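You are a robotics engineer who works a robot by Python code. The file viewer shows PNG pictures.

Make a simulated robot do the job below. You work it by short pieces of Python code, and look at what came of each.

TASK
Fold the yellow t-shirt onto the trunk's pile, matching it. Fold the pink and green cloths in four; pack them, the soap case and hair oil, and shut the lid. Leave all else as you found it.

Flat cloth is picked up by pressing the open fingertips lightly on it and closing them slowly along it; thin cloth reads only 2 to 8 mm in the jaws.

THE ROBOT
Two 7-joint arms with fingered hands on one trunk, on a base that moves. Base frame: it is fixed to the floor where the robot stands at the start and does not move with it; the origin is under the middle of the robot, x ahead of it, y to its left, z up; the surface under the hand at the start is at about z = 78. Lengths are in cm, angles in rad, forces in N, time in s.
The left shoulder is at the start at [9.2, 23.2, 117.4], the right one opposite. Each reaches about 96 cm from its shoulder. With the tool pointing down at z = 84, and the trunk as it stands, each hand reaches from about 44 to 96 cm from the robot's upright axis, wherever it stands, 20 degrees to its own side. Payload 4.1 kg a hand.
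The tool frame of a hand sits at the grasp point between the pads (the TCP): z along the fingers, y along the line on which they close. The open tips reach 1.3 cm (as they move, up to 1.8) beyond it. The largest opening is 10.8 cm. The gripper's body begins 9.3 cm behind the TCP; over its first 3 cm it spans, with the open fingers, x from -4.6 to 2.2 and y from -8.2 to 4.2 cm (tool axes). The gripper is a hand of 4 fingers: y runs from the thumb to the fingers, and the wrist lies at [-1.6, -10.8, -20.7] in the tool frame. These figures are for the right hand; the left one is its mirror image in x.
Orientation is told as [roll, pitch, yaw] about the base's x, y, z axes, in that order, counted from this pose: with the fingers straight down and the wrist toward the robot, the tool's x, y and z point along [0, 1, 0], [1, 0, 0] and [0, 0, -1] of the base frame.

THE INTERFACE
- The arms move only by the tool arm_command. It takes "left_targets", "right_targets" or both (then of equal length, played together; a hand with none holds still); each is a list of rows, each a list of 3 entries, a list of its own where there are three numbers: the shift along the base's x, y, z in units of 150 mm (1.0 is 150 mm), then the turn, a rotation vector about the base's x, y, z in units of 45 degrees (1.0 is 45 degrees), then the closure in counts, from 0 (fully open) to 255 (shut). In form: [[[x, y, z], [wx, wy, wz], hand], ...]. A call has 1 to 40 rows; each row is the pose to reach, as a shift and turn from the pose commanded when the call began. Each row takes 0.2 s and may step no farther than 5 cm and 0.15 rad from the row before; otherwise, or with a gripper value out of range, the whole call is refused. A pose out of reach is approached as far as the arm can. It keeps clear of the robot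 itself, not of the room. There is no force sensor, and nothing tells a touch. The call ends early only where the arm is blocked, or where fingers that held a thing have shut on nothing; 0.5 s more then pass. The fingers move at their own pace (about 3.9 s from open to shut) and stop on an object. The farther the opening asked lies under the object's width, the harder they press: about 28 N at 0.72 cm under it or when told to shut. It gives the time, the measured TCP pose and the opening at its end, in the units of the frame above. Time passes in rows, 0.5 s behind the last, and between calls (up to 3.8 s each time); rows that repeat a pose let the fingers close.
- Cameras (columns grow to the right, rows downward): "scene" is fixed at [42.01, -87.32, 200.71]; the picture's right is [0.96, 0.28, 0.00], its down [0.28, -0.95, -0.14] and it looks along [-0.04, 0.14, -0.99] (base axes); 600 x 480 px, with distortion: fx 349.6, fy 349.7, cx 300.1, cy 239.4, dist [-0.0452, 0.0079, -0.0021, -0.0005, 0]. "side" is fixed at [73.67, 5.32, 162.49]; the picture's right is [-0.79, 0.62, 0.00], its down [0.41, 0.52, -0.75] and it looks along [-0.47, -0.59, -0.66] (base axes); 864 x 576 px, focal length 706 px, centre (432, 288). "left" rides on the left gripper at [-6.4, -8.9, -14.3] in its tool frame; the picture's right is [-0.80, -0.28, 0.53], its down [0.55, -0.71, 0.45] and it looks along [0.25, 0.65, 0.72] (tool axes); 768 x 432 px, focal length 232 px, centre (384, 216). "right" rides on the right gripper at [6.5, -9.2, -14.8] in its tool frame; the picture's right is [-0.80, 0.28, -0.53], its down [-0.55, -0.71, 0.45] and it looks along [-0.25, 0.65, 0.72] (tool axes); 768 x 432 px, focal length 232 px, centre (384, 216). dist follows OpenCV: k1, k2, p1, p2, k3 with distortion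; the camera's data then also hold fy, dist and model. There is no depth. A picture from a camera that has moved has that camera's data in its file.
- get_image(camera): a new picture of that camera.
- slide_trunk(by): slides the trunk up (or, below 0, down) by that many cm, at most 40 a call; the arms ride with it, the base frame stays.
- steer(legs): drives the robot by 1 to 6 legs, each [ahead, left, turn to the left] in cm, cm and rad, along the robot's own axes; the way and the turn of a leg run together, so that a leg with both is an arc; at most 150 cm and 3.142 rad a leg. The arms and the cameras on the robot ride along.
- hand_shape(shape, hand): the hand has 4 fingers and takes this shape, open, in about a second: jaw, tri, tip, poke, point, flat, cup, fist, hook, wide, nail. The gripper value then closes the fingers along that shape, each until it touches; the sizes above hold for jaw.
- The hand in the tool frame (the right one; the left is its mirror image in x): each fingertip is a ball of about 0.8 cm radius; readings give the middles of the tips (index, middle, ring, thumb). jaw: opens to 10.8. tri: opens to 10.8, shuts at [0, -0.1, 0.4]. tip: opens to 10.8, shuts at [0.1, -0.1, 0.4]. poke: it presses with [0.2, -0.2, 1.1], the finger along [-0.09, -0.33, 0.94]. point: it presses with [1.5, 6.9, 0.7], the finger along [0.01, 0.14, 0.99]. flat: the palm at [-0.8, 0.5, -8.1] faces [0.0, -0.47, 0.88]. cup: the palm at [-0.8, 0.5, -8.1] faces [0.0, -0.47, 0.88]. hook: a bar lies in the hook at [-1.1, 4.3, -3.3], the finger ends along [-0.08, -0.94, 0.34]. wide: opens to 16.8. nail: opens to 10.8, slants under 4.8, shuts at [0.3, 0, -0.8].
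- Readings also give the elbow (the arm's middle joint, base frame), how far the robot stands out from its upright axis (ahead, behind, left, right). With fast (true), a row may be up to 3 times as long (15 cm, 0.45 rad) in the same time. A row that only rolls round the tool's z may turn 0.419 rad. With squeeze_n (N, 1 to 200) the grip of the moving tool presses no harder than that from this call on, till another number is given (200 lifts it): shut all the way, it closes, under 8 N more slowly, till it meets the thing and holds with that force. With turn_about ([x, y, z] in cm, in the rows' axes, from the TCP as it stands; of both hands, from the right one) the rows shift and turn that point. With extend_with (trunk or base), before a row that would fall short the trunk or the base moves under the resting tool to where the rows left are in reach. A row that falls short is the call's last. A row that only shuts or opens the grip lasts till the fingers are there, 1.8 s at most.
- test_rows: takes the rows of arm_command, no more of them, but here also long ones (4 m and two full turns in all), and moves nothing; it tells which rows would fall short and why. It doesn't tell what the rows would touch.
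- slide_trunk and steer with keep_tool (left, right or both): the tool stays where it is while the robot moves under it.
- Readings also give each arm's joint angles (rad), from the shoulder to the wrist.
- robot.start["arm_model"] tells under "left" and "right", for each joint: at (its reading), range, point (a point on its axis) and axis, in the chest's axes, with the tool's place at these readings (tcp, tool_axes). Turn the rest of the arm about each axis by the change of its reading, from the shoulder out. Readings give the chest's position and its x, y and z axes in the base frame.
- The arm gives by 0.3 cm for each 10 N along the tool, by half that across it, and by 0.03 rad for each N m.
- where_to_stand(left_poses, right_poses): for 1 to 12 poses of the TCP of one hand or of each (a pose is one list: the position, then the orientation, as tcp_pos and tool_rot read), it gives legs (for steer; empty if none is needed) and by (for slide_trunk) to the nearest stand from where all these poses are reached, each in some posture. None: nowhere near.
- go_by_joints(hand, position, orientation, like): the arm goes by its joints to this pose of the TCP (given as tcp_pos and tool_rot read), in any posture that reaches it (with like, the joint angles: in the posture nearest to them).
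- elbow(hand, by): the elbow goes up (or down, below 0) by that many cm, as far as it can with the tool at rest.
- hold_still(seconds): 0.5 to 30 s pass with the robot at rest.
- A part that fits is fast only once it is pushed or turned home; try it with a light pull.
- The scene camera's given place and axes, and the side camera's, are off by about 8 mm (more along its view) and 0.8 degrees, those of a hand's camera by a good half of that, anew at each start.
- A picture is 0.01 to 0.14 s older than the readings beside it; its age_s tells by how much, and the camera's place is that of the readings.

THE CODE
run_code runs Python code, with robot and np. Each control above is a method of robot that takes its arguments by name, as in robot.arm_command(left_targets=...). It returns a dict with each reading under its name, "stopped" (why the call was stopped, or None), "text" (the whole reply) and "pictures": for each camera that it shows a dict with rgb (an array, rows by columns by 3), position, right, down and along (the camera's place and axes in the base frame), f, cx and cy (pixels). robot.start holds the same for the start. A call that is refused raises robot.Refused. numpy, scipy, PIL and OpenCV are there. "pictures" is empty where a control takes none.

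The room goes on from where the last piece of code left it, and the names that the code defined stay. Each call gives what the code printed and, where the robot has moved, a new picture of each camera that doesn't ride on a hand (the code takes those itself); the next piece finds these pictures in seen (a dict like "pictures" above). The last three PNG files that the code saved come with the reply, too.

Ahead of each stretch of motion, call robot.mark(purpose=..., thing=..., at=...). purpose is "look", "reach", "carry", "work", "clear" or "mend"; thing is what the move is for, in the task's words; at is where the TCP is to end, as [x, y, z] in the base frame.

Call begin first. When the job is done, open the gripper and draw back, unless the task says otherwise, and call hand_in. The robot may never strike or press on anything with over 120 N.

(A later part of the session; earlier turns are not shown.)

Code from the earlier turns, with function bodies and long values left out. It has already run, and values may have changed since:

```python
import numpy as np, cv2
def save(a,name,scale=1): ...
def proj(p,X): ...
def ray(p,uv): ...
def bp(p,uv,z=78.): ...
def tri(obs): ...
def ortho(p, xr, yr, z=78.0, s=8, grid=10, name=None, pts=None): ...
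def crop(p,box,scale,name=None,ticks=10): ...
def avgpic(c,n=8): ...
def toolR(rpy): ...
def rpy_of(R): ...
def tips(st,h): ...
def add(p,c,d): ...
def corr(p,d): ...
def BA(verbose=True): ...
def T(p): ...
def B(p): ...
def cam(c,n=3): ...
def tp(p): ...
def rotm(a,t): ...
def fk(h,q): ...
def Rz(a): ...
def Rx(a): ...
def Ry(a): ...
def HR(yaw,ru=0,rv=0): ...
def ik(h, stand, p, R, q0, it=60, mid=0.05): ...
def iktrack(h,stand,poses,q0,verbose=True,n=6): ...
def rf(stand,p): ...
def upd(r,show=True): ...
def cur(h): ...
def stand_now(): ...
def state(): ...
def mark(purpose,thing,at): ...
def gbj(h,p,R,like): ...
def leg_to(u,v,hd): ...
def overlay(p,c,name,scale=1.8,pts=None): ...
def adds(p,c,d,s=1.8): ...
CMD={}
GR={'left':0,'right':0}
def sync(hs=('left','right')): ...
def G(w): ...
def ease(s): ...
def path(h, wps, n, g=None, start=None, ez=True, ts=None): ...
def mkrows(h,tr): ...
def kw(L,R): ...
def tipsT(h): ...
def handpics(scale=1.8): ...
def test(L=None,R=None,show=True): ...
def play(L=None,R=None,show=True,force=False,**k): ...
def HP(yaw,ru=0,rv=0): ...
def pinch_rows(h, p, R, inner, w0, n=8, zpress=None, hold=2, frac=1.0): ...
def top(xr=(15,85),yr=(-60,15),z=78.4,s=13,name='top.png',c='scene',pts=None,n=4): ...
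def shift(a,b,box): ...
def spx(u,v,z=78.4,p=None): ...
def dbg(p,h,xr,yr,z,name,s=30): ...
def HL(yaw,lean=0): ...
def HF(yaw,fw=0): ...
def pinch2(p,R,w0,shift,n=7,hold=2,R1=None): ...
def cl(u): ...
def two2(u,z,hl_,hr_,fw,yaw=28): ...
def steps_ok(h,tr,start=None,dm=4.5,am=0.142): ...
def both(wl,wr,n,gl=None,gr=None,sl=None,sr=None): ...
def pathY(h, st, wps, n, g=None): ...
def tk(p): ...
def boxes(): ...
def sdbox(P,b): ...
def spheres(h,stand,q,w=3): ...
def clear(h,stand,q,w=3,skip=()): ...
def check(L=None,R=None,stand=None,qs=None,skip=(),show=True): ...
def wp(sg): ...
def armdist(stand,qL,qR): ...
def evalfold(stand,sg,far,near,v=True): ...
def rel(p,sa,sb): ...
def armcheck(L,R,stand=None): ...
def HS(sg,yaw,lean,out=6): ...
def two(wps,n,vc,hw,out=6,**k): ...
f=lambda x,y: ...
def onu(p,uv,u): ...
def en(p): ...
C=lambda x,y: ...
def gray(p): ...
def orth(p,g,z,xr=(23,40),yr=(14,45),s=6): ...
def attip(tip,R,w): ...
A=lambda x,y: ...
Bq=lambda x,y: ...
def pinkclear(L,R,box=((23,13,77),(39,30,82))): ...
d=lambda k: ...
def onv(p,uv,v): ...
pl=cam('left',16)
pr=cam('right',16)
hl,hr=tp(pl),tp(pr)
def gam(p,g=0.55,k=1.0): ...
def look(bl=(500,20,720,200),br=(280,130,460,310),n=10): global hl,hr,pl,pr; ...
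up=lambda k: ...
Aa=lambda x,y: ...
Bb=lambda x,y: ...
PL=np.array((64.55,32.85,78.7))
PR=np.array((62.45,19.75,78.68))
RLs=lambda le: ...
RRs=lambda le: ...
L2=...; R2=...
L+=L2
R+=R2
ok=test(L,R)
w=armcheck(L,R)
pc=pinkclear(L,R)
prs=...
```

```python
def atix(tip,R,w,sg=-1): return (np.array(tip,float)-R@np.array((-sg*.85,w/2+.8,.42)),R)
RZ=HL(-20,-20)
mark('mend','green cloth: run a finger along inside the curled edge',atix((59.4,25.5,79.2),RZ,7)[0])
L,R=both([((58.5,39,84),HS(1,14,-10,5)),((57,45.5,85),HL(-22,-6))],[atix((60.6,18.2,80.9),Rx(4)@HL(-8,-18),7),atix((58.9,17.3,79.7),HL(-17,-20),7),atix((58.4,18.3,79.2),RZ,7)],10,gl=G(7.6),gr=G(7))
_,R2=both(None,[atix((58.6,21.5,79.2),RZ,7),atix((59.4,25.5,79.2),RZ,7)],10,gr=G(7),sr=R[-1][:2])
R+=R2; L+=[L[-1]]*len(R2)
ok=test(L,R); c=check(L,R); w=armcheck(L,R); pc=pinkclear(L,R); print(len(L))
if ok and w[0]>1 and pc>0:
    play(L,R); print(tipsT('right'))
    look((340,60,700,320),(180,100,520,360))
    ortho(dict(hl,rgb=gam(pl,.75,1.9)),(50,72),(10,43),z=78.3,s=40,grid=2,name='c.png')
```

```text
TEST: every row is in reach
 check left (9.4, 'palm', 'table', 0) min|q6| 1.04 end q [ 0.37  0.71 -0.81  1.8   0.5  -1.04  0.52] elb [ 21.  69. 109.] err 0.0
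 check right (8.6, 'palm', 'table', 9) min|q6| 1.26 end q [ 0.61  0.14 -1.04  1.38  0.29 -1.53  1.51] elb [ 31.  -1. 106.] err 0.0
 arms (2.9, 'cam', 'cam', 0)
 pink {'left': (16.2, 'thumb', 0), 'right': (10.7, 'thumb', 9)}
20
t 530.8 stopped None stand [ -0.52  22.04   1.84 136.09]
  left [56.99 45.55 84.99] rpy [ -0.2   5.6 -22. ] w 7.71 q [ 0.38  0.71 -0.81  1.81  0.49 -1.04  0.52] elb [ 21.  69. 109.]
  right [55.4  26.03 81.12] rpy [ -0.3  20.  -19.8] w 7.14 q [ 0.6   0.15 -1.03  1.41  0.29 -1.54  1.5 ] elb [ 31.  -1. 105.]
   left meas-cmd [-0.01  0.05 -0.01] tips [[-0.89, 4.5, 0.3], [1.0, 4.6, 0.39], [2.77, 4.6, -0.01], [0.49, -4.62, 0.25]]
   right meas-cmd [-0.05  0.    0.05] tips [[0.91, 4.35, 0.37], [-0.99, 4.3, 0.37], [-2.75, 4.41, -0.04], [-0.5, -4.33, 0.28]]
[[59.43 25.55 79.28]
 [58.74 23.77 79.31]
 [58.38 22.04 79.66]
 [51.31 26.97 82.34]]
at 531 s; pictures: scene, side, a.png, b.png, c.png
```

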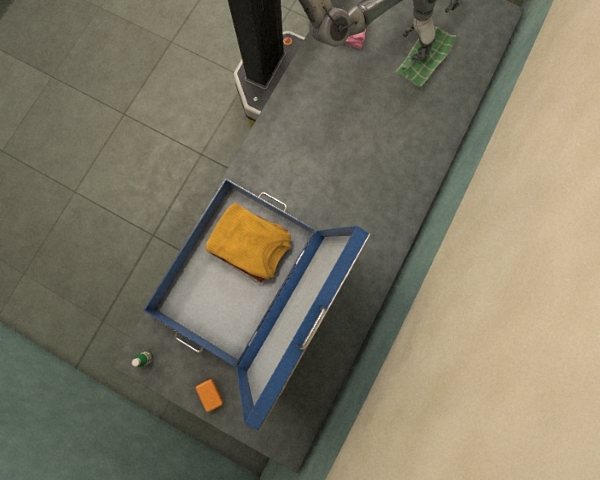

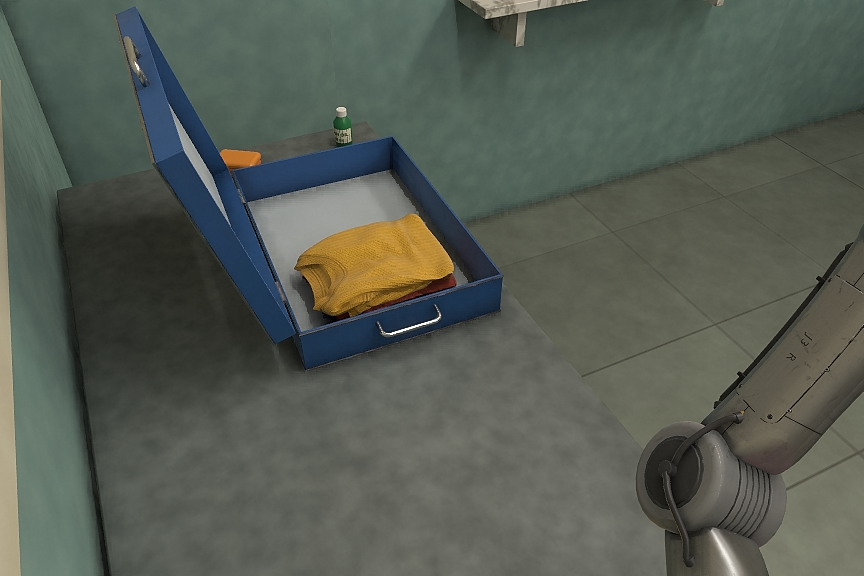

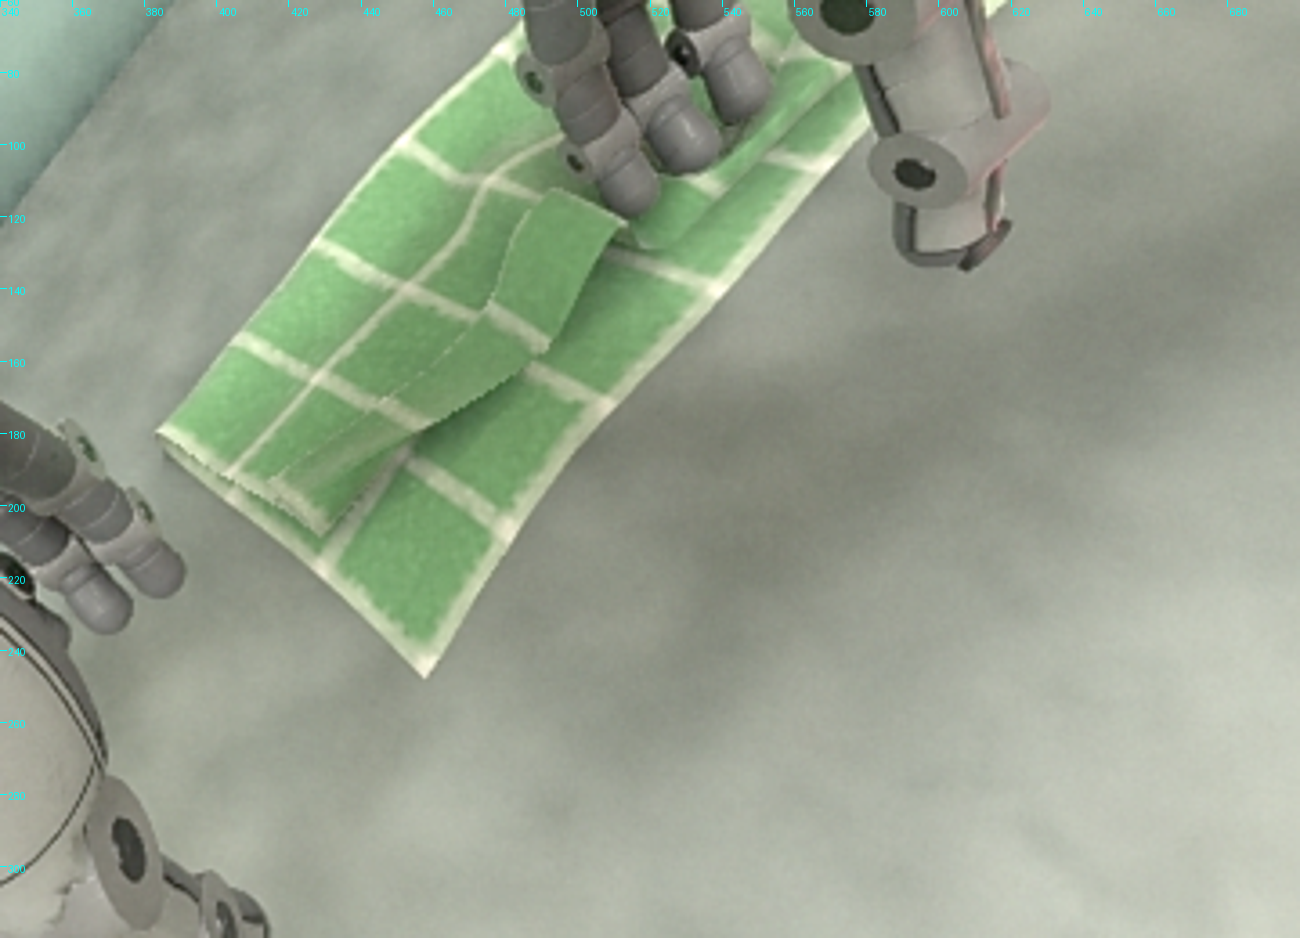

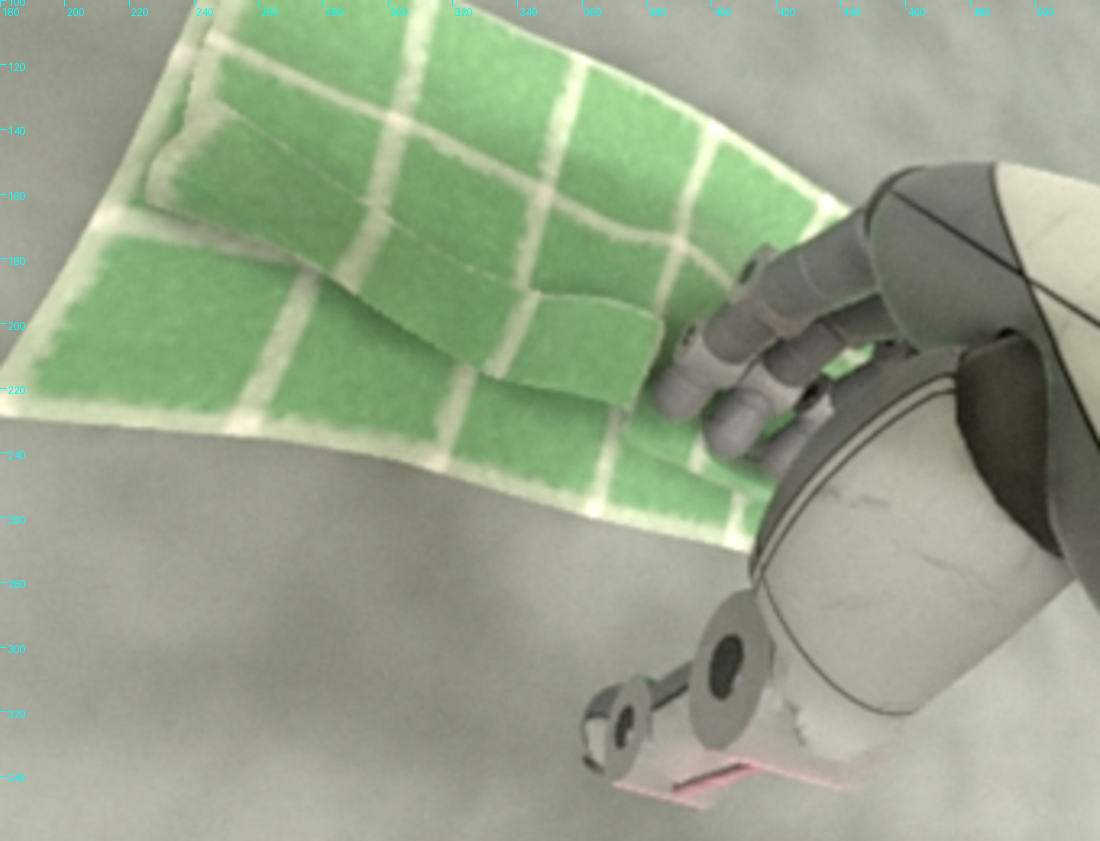

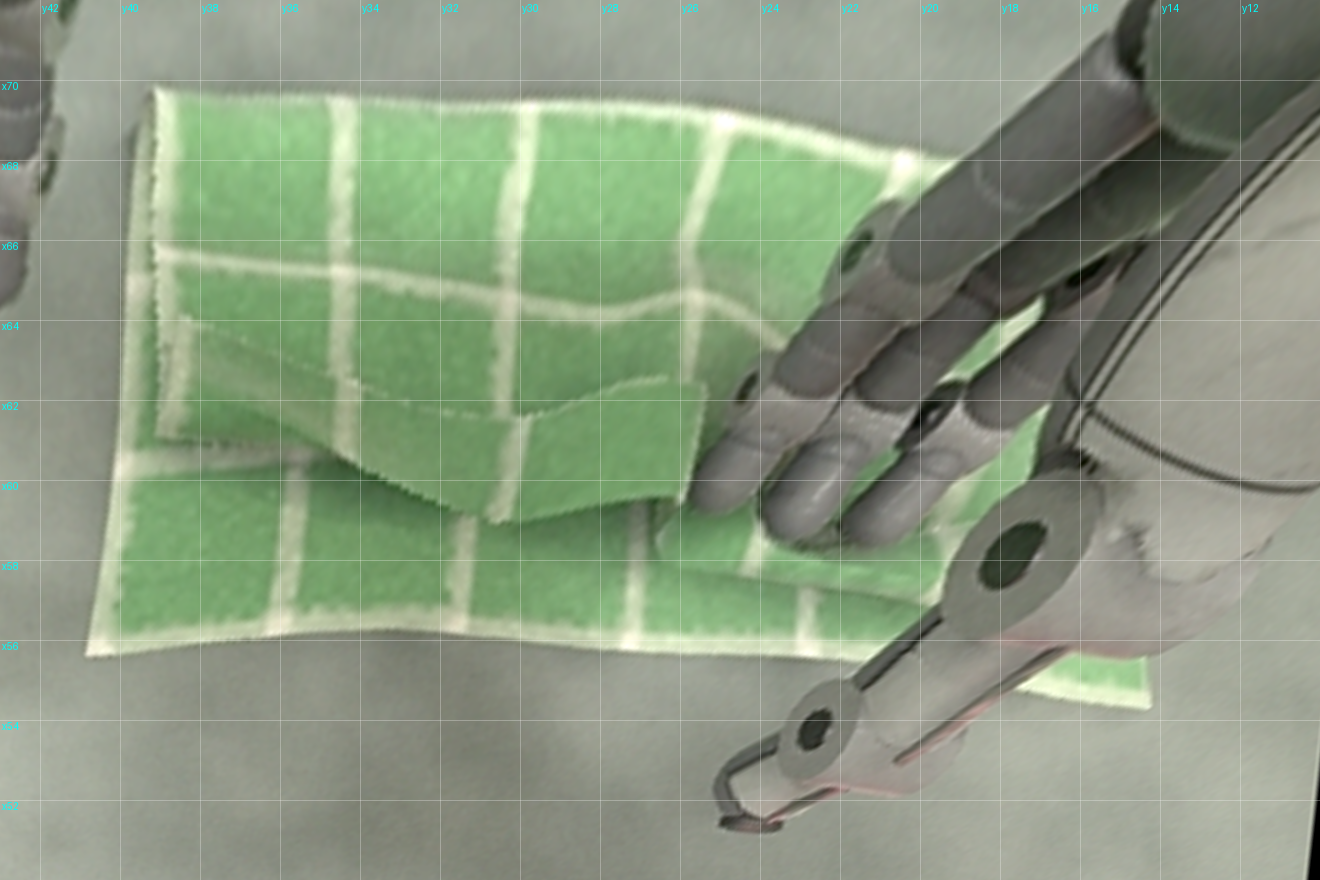

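```python
mark('mend','green cloth: draw the bunched edge back',atix((60.5,23,82),HL(-8,-8),3)[0])
_,R=both(None,[atix((58.3,22.9,79.15),RZ,7)],6,gr=G(7))
_,R2=both(None,[atix((58.3,22.8,80.6),RZ,7),atix((60.5,22.5,82.6),HL(-8,-8),4)],7,gr=lambda x:G(7-3*max(0,(x-.3)/.7)),sr=R[-1][:2])
R+=R2
play(None,R); print(tipsT('right'))
look((340,20,700,280),(180,100,520,360))
ortho(dict(hl,rgb=gam(pl,.75,1.9)),(50,72),(10,43),z=78.3,s=40,grid=2,name='c.png')
```

```text
t 533.9 stopped None stand [ -0.52  22.04   1.84 136.05]
  left [56.95 45.48 85.06] rpy [ -0.2   5.6 -22. ] w 7.71 q [ 0.38  0.71 -0.81  1.81  0.49 -1.04  0.52] elb [ 21.  69. 109.]
  right [57.64 22.06 83.47] rpy [ 0.1  8.1 -7.9] w 4.33 q [ 0.59  0.3  -1.11  1.57  0.15 -1.45  1.41] elb [ 31.  -7. 106.]
   right meas-cmd [-0.06  0.03  0.06] tips [[0.83, 2.87, 0.44], [-0.98, 2.84, 0.5], [-2.71, 2.76, -0.01], [-0.3, -3.07, 0.3]]
[[60.51 22.51 82.63]
 [60.22 20.72 82.57]
 [59.97 19.   83.09]
 [54.55 22.19 83.6 ]]
at 534 s; pictures: scene, side, a.png, b.png, c.png
```

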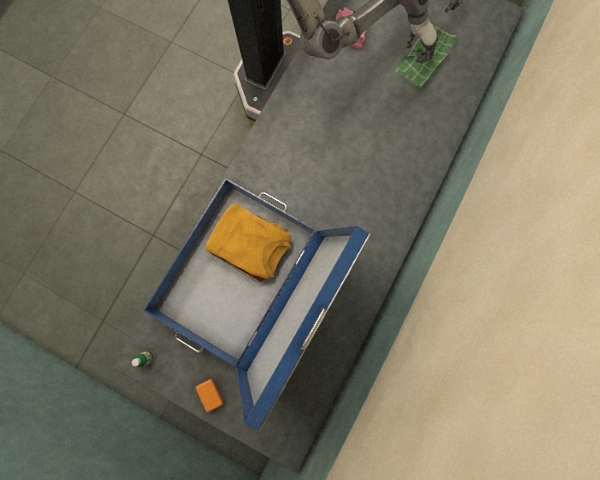

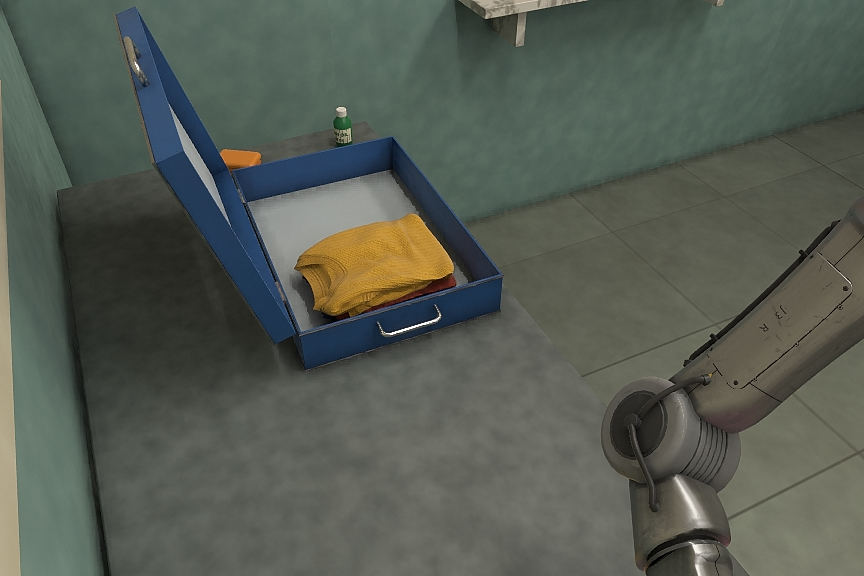

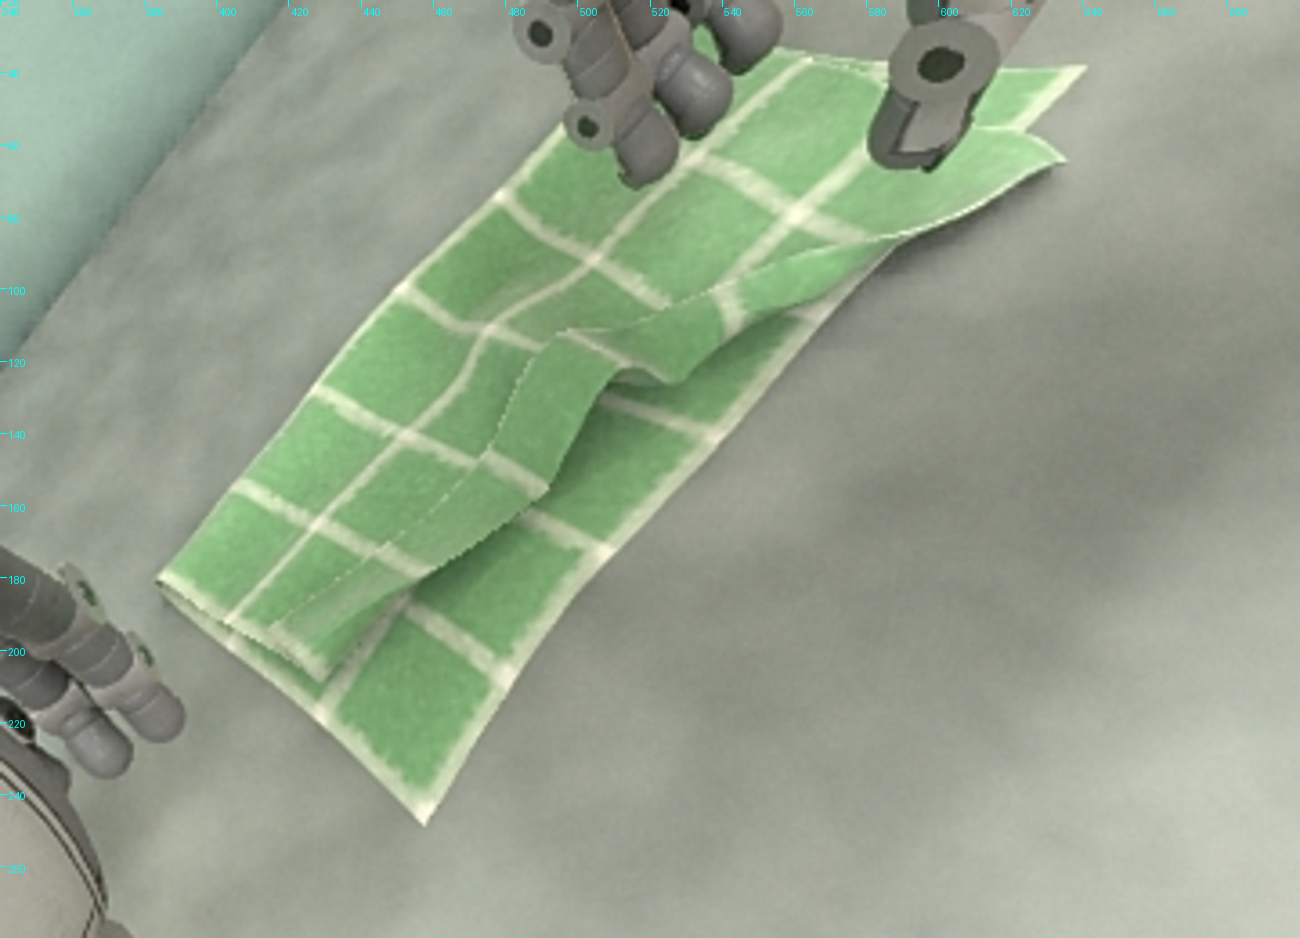

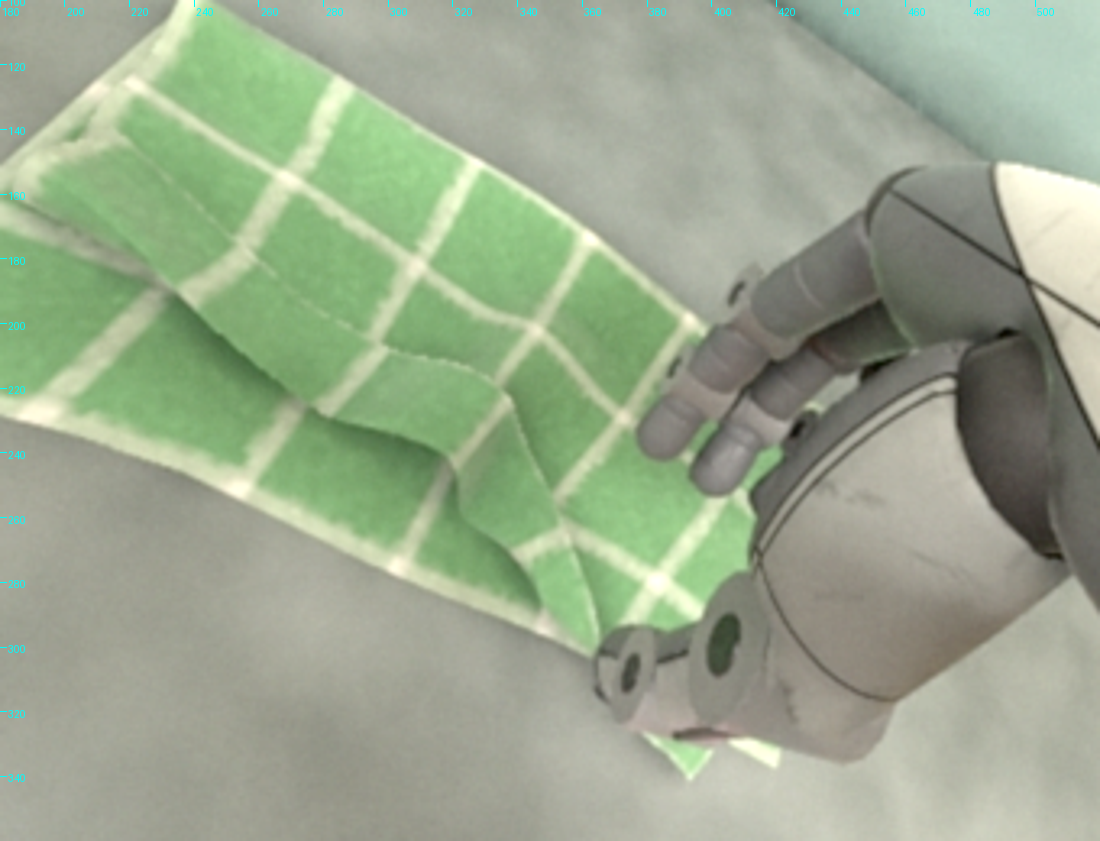

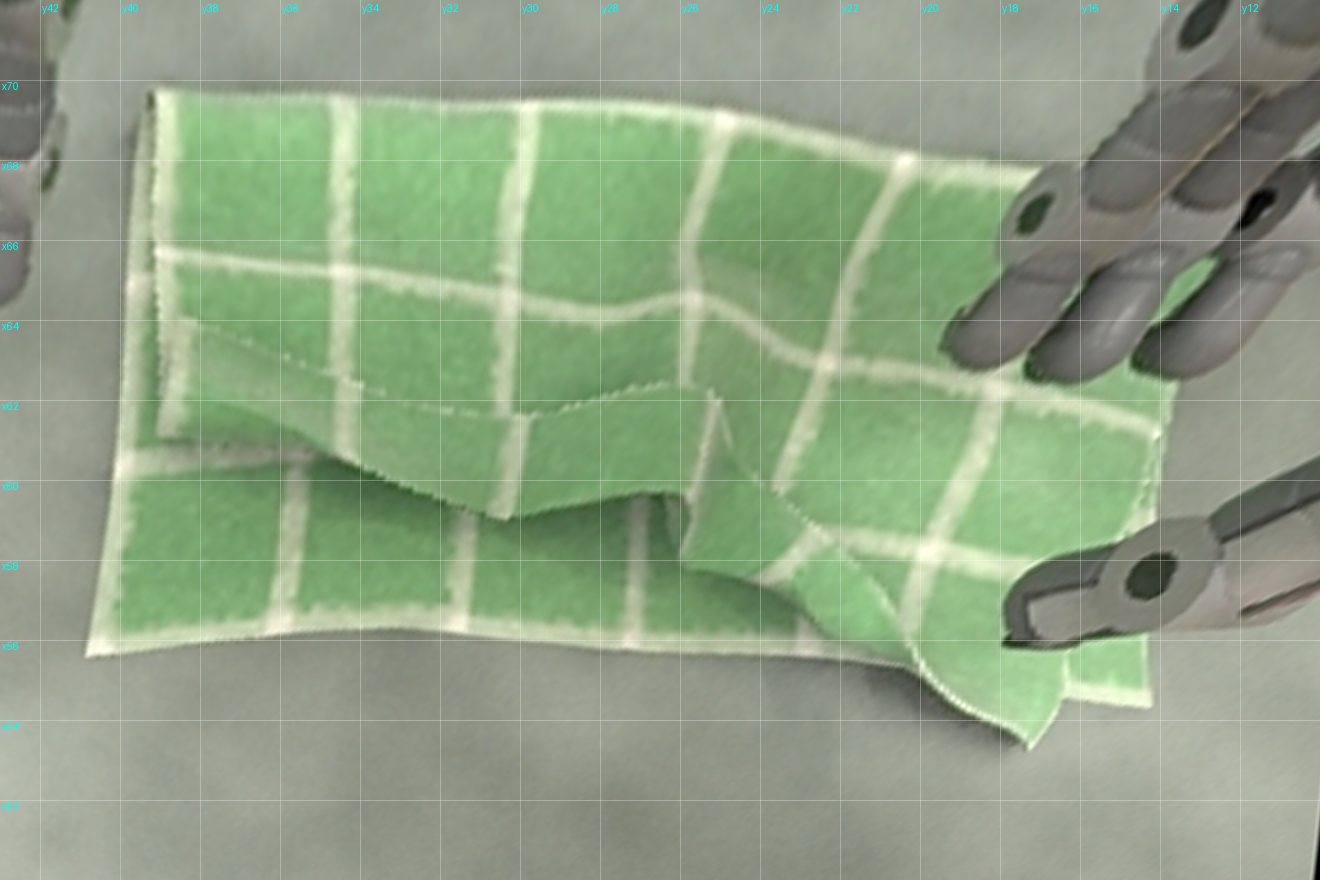

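```python
Aa=lambda x,y:(340+x*360/1300,20+y*360/1300); Bb=lambda x,y:(180+x*340/1100,100+y*340/1100)
prs={'L X':((232,617),(130,85)),'L edge':((275,622),(125,140)),'L nose':((325,678),(18,195)),
'S5 X':((318,527),(287,178)),'S5 edge':((383,548),(250,255)),'S5 nose':((425,573),(188,298)),'S5 bot':((502,682),(42,410)),
'S4 X':((404,436),(416,264)),'S4 edge':((488,455),(380,347)),'S4 nose':((545,490),(325,413)),'S4 bot':((603,551),(240,486)),
'S3 X':((489,329),(538,329)),'S3 edge':((567,333),(508,397)),'S3 nose':((625,366),(455,465)),'S3 bot':((712,438),(398,567)),
'S2 X':((595,260),(625,417)),'S2 edge':((720,287),(568,535)),'S2 nose':((735,330),(520,555)),'S2 bot':((815,320),(545,625)),
'S1 X2':((795,213),(657,582)),'corner top':((1065,160),(692,777)),'corner bot':((1085,67),(777,765))}
for k,(a,b) in prs.items():
    X,e=tri([(hl,Aa(*a)),(hr,Bb(*b))]); print(k,X.round(2),np.round(e,2))
ortho(tp(cam('scene',10)),(50,72),(10,43),z=78.3,s=40,grid=2,name='a.png')
```

```text
L X [65.53 38.8  78.37] [0.06 0.06]
L edge [64.04 38.11 78.16] [0.08 0.08]
L nose [61.02 38.86 78.46] [0.01 0.01]
S5 X [65.41 34.38 77.92] [0.01 0.01]
S5 edge [62.62 34.04 77.92] [0.05 0.05]
S5 nose [60.3  34.48 78.76] [0.03 0.03]
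S5 bot [56.74 35.95 77.39] [0.04 0.04]
S4 X [64.93 30.04 77.79] [0.05 0.05]
S4 edge [61.6  29.83 78.09] [0.01 0.01]
S4 nose [59.15 30.3  78.15] [0.04 0.04]
S4 bot [56.63 31.27 77.83] [0.04 0.04]
S3 X [64.35 25.83 78.55] [0.02 0.02]
S3 edge [61.16 26.1  79.6 ] [0.02 0.02]
S3 nose [58.73 26.78 79.72] [0.08 0.08]
S3 bot [56.19 26.83 77.65] [0.09 0.09]
S2 X [63.31 21.78 77.64] [0. 0.]
S2 edge [58.5  22.78 78.59] [0.07 0.07]
S2 nose [57.45 23.88 78.36] [0.02 0.02]
S2 bot [56.15 22.18 77.26] [0.06 0.06]
S1 X2 [58.46 19.21 77.81] [0.07 0.07]
corner top [53.44 16.44 77.59] [0.04 0.04]
corner bot [54.49 13.57 77.76] [0.04 0.04]
at 534 s; pictures: a.png
```

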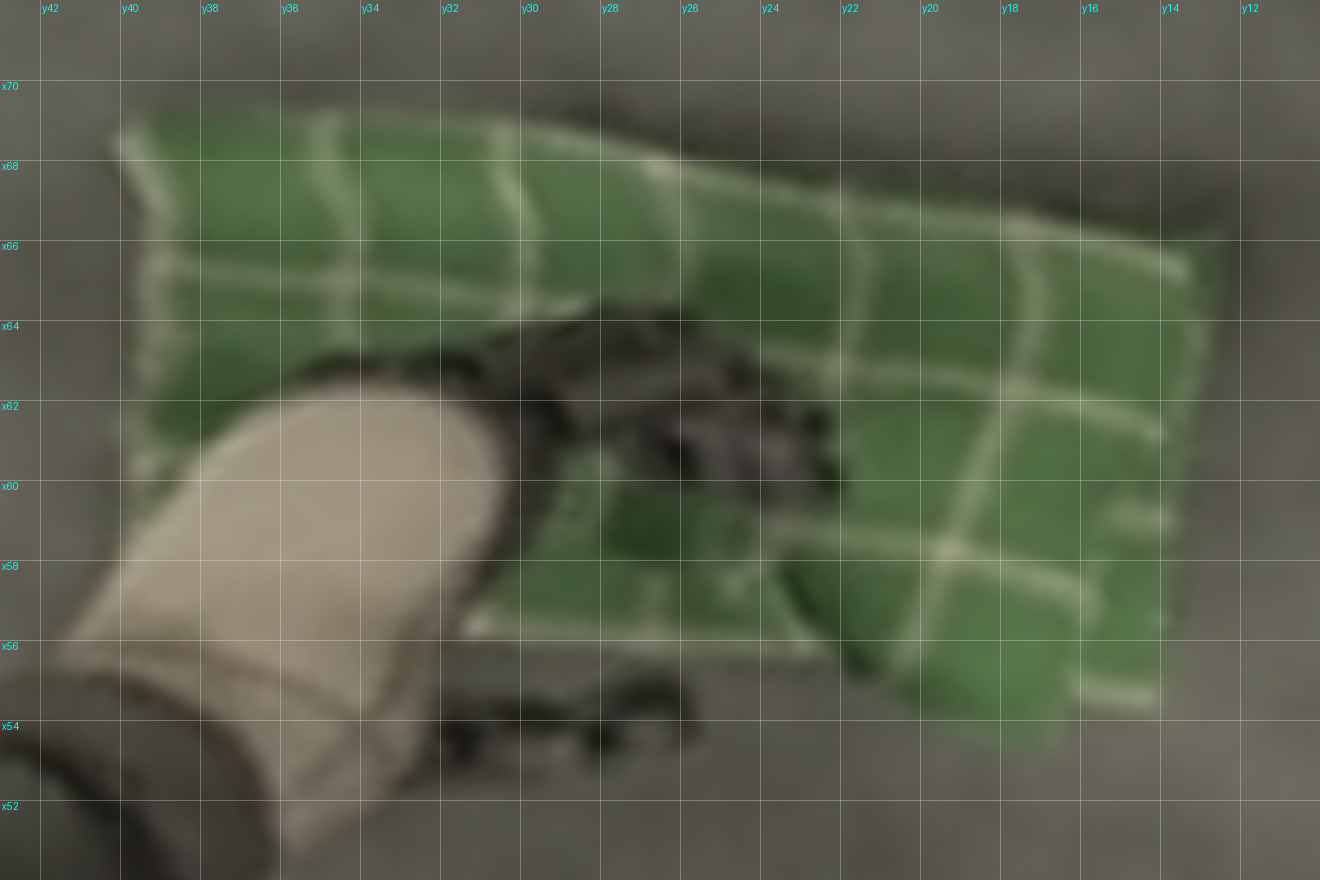

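```python
crop(gam(pl,.75,1.9),(460,30,650,160),7,'a.png',ticks=10)
crop(gam(pr,.75,2.2),(280,180,430,345),7,'b.png',ticks=10)
```

```text
at 534 s; pictures: a.png, b.png
```

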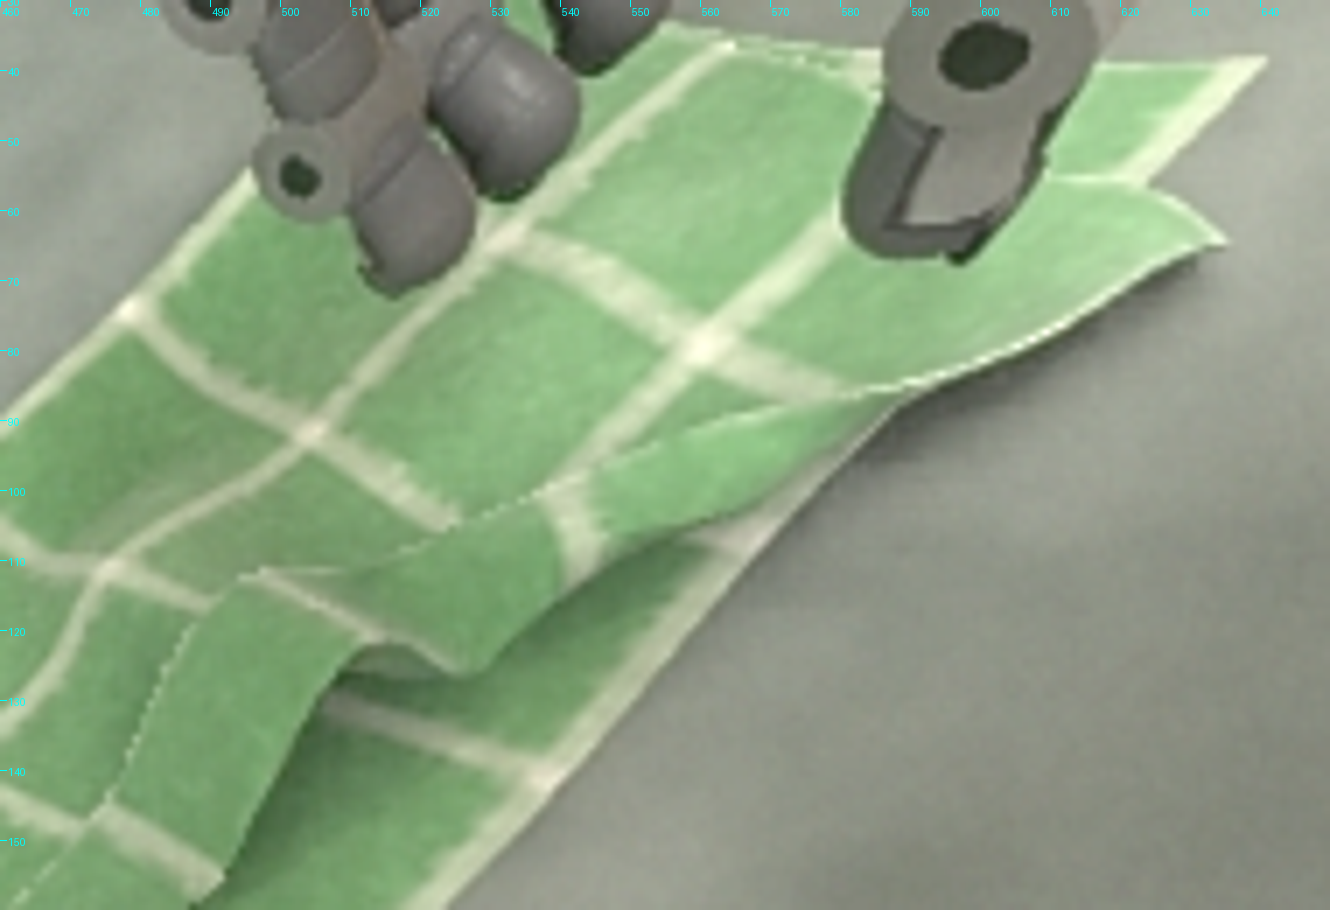

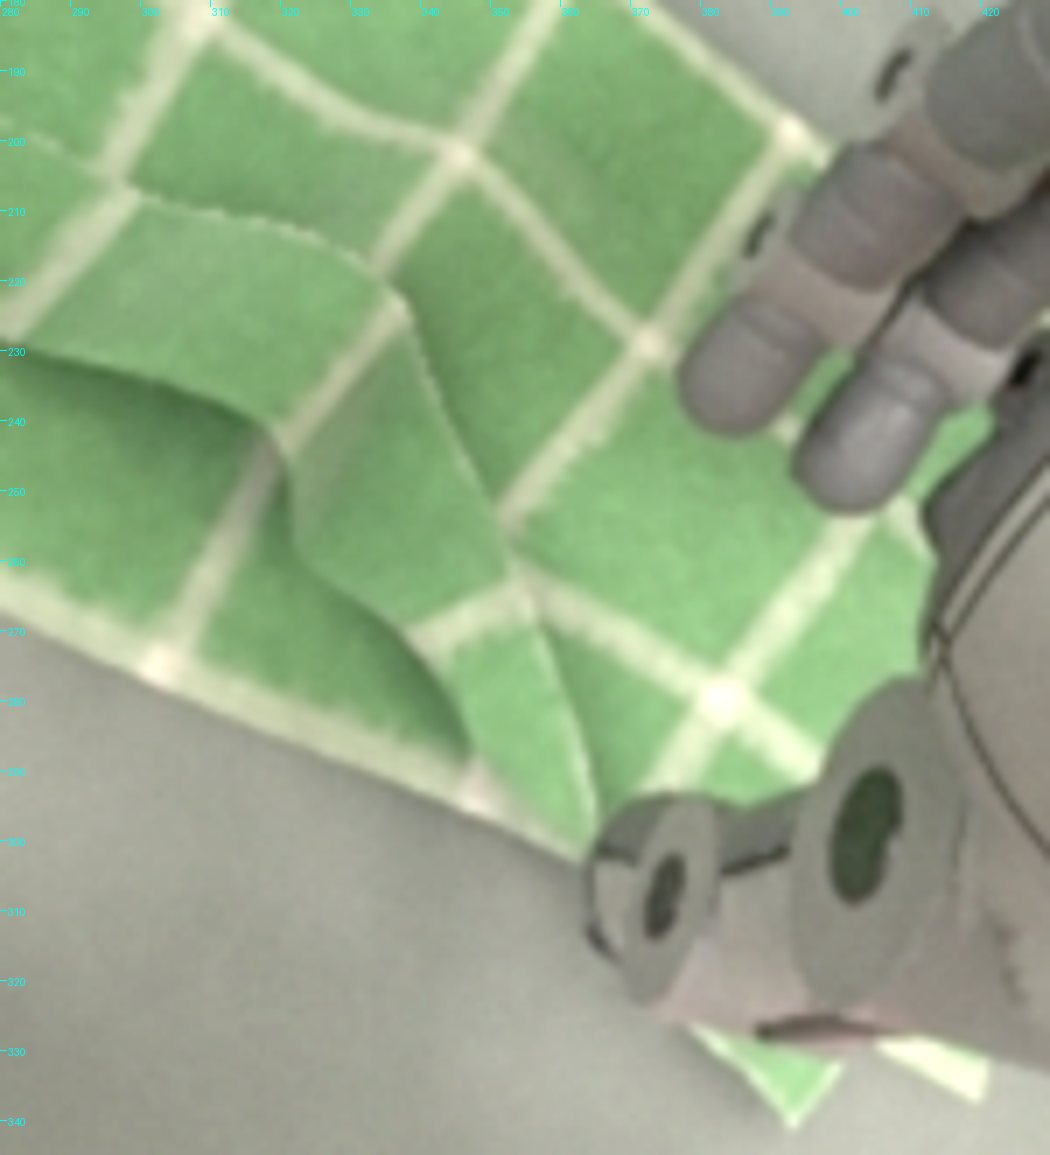

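```python
RP=HS(-1,-8,2,3); RLp=HS(1,12,-2,3)
pP=np.array((57.15,21.35,79.42)); pinL=np.array((64.15,37.2,79.15))
mark('mend','green cloth: pinch the standing edge to peel it open',(55.9,21.5,79.4))
L,R=both([((61.5,40.5,84),HS(1,16,-4,3)),(pinL+up(1.8),RLp),(pinL,RLp)],[(pP+(.1,.2,2),RP),(pP,RP)],14,gl=G(0.3),gr=G(3.9))
R2=pinch2(pP,RP,3.9,-1.25,8,2); R+=R2; L+=[L[-1]]*len(R2)
ok=test(L,R); c=check(L,R); w=armcheck(L,R); pc=pinkclear(L,R); print(len(L))
if ok and w[0]>1 and pc>0:
    play(L,R,squeeze_n=12); print(tipsT('right'),tipsT('left'))
    look((340,60,740,330),(100,40,460,320))
```

```text
TEST: every row is in reach
 check left (6.9, 'palm', 'table', 13) min|q6| 0.89 end q [ 0.45  0.41 -0.82  1.4   0.27 -0.89  0.69] elb [ 25.  58. 105.] err 0.0
 check right (7.1, 'palm', 'table', 13) min|q6| 1.26 end q [ 0.48  0.3  -1.19  1.52 -0.13 -1.29  1.55] elb [ 27.  -8. 104.] err 0.0
 arms (2.1, 'wrist', 'cam', 13)
 pink {'left': (15.3, 'wrist', 23), 'right': (8.0, 'wrist', 22)}
24
t 540.5 stopped None stand [ -0.52  22.04   1.84 136.04]
  left [64.17 37.07 79.36] rpy [ -3.1   1.1 -12.1] w 0.0 q [ 0.45  0.4  -0.81  1.41  0.27 -0.9   0.68] elb [ 25.  58. 105.]
  right [55.92 21.54 79.45] rpy [ 2.9 -1.5 -8.2] w 0.0 q [ 0.48  0.31 -1.2   1.53 -0.12 -1.29  1.56] elb [ 27.  -8. 104.]
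   left meas-cmd [ 0.02 -0.13  0.21] tips [[-0.73, 0.47, 0.37], [0.95, 0.33, 0.3], [2.79, 0.1, -0.11], [-0.02, -0.83, 0.3]]
   right meas-cmd [0.01 0.01 0.03] tips [[0.89, 0.22, 0.38], [-0.95, 0.15, 0.53], [-2.64, 0.16, 0.08], [0.05, -0.68, 0.43]]
[[56.28 22.4  79.12]
 [55.96 20.6  78.88]
 [55.71 18.91 79.24]
 [55.27 21.7  79.01]] [[64.47 36.24 79.02]
 [64.68 37.92 79.  ]
 [64.85 39.78 79.32]
 [63.35 37.21 79.08]]
at 541 s; pictures: scene, side, a.png, b.png
```

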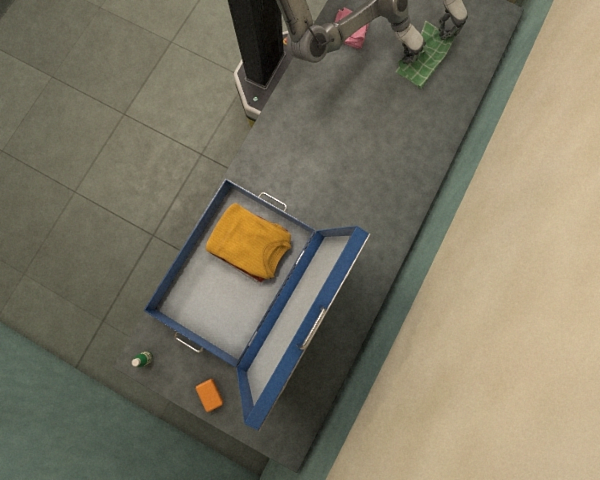

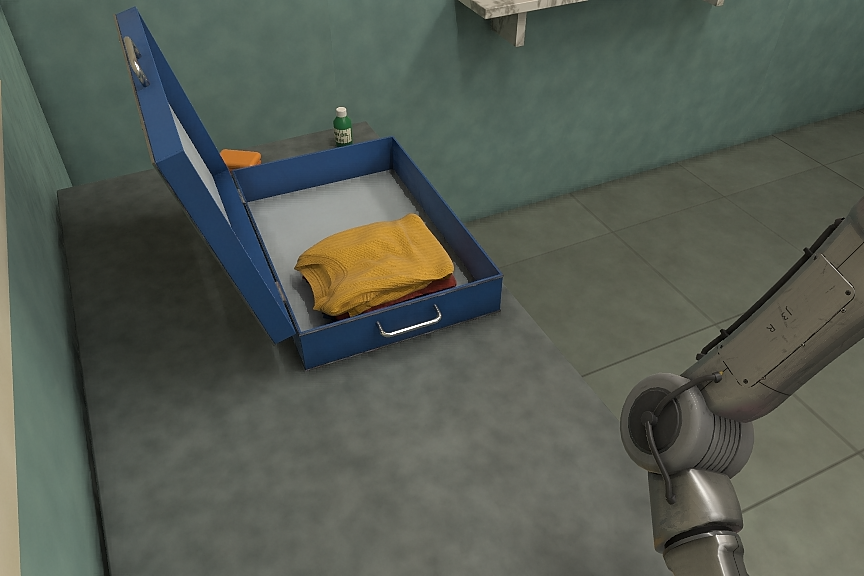

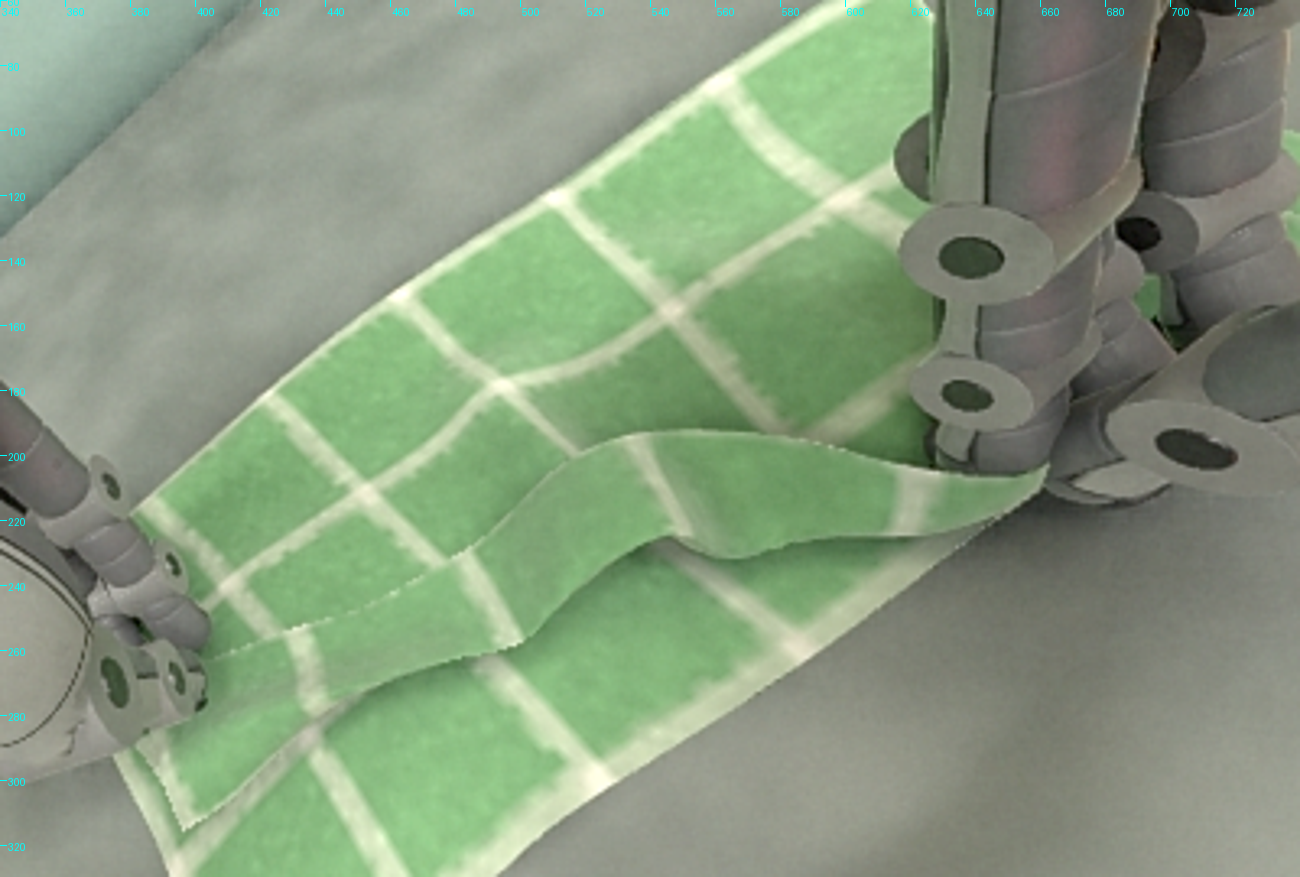

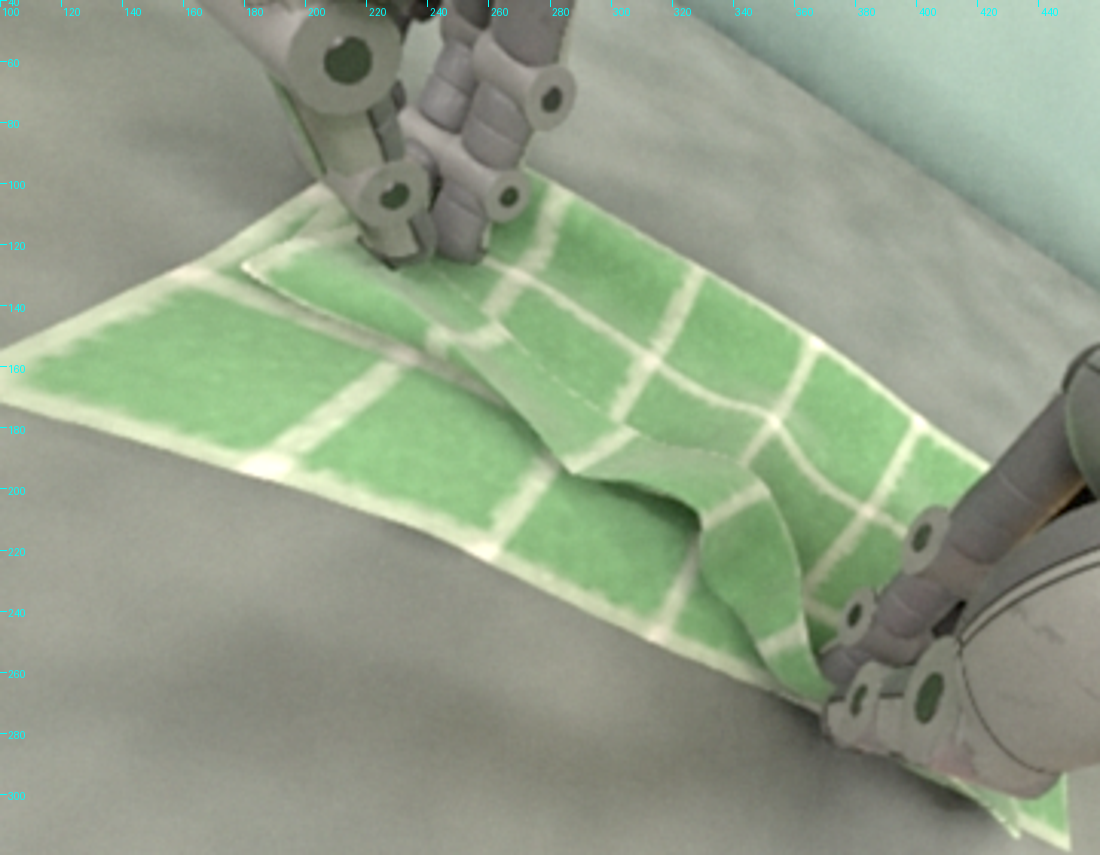

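```python
mark('mend','green cloth: draw the edge taut and peel it open',(55.6,19.6,82.5))
_,R=both(None,[((55.8,20.3,79.5),RP),((55.6,19.7,82.3),HS(-1,-6,2,6))],9,gr=255)
L=[CMD['left']+(GR['left'],)]*len(R)
play(L,R); print(tipsT('right'))
look((340,60,760,350),(100,60,460,340))
ortho(tp(cam('scene',6)),(50,72),(10,43),z=78.3,s=30,grid=2,name='c.png')
```

```text
t 542.9 stopped None stand [ -0.52  22.04   1.84 136.03]
  left [64.18 37.06 79.36] rpy [ -3.1   1.1 -12.1] w 0.0 q [ 0.45  0.4  -0.81  1.41  0.27 -0.9   0.68] elb [ 25.  58. 105.]
  right [55.59 19.74 82.37] rpy [ 5.9 -1.4 -6.2] w 0.0 q [ 0.47  0.41 -1.17  1.68 -0.09 -1.29  1.53] elb [ 27. -12. 104.]
   left meas-cmd [ 0.03 -0.14  0.21] tips [[-0.73, 0.47, 0.37], [0.95, 0.33, 0.3], [2.79, 0.1, -0.11], [-0.02, -0.83, 0.3]]
   right meas-cmd [-0.01  0.04  0.07] tips [[0.89, 0.22, 0.38], [-0.98, 0.08, 0.5], [-2.64, 0.16, 0.08], [0.05, -0.68, 0.43]]
[[55.91 20.63 82.09]
 [55.58 18.81 81.77]
 [55.47 17.12 82.02]
 [54.93 19.9  81.93]]
at 543 s; pictures: scene, side, a.png, b.png, c.png
```

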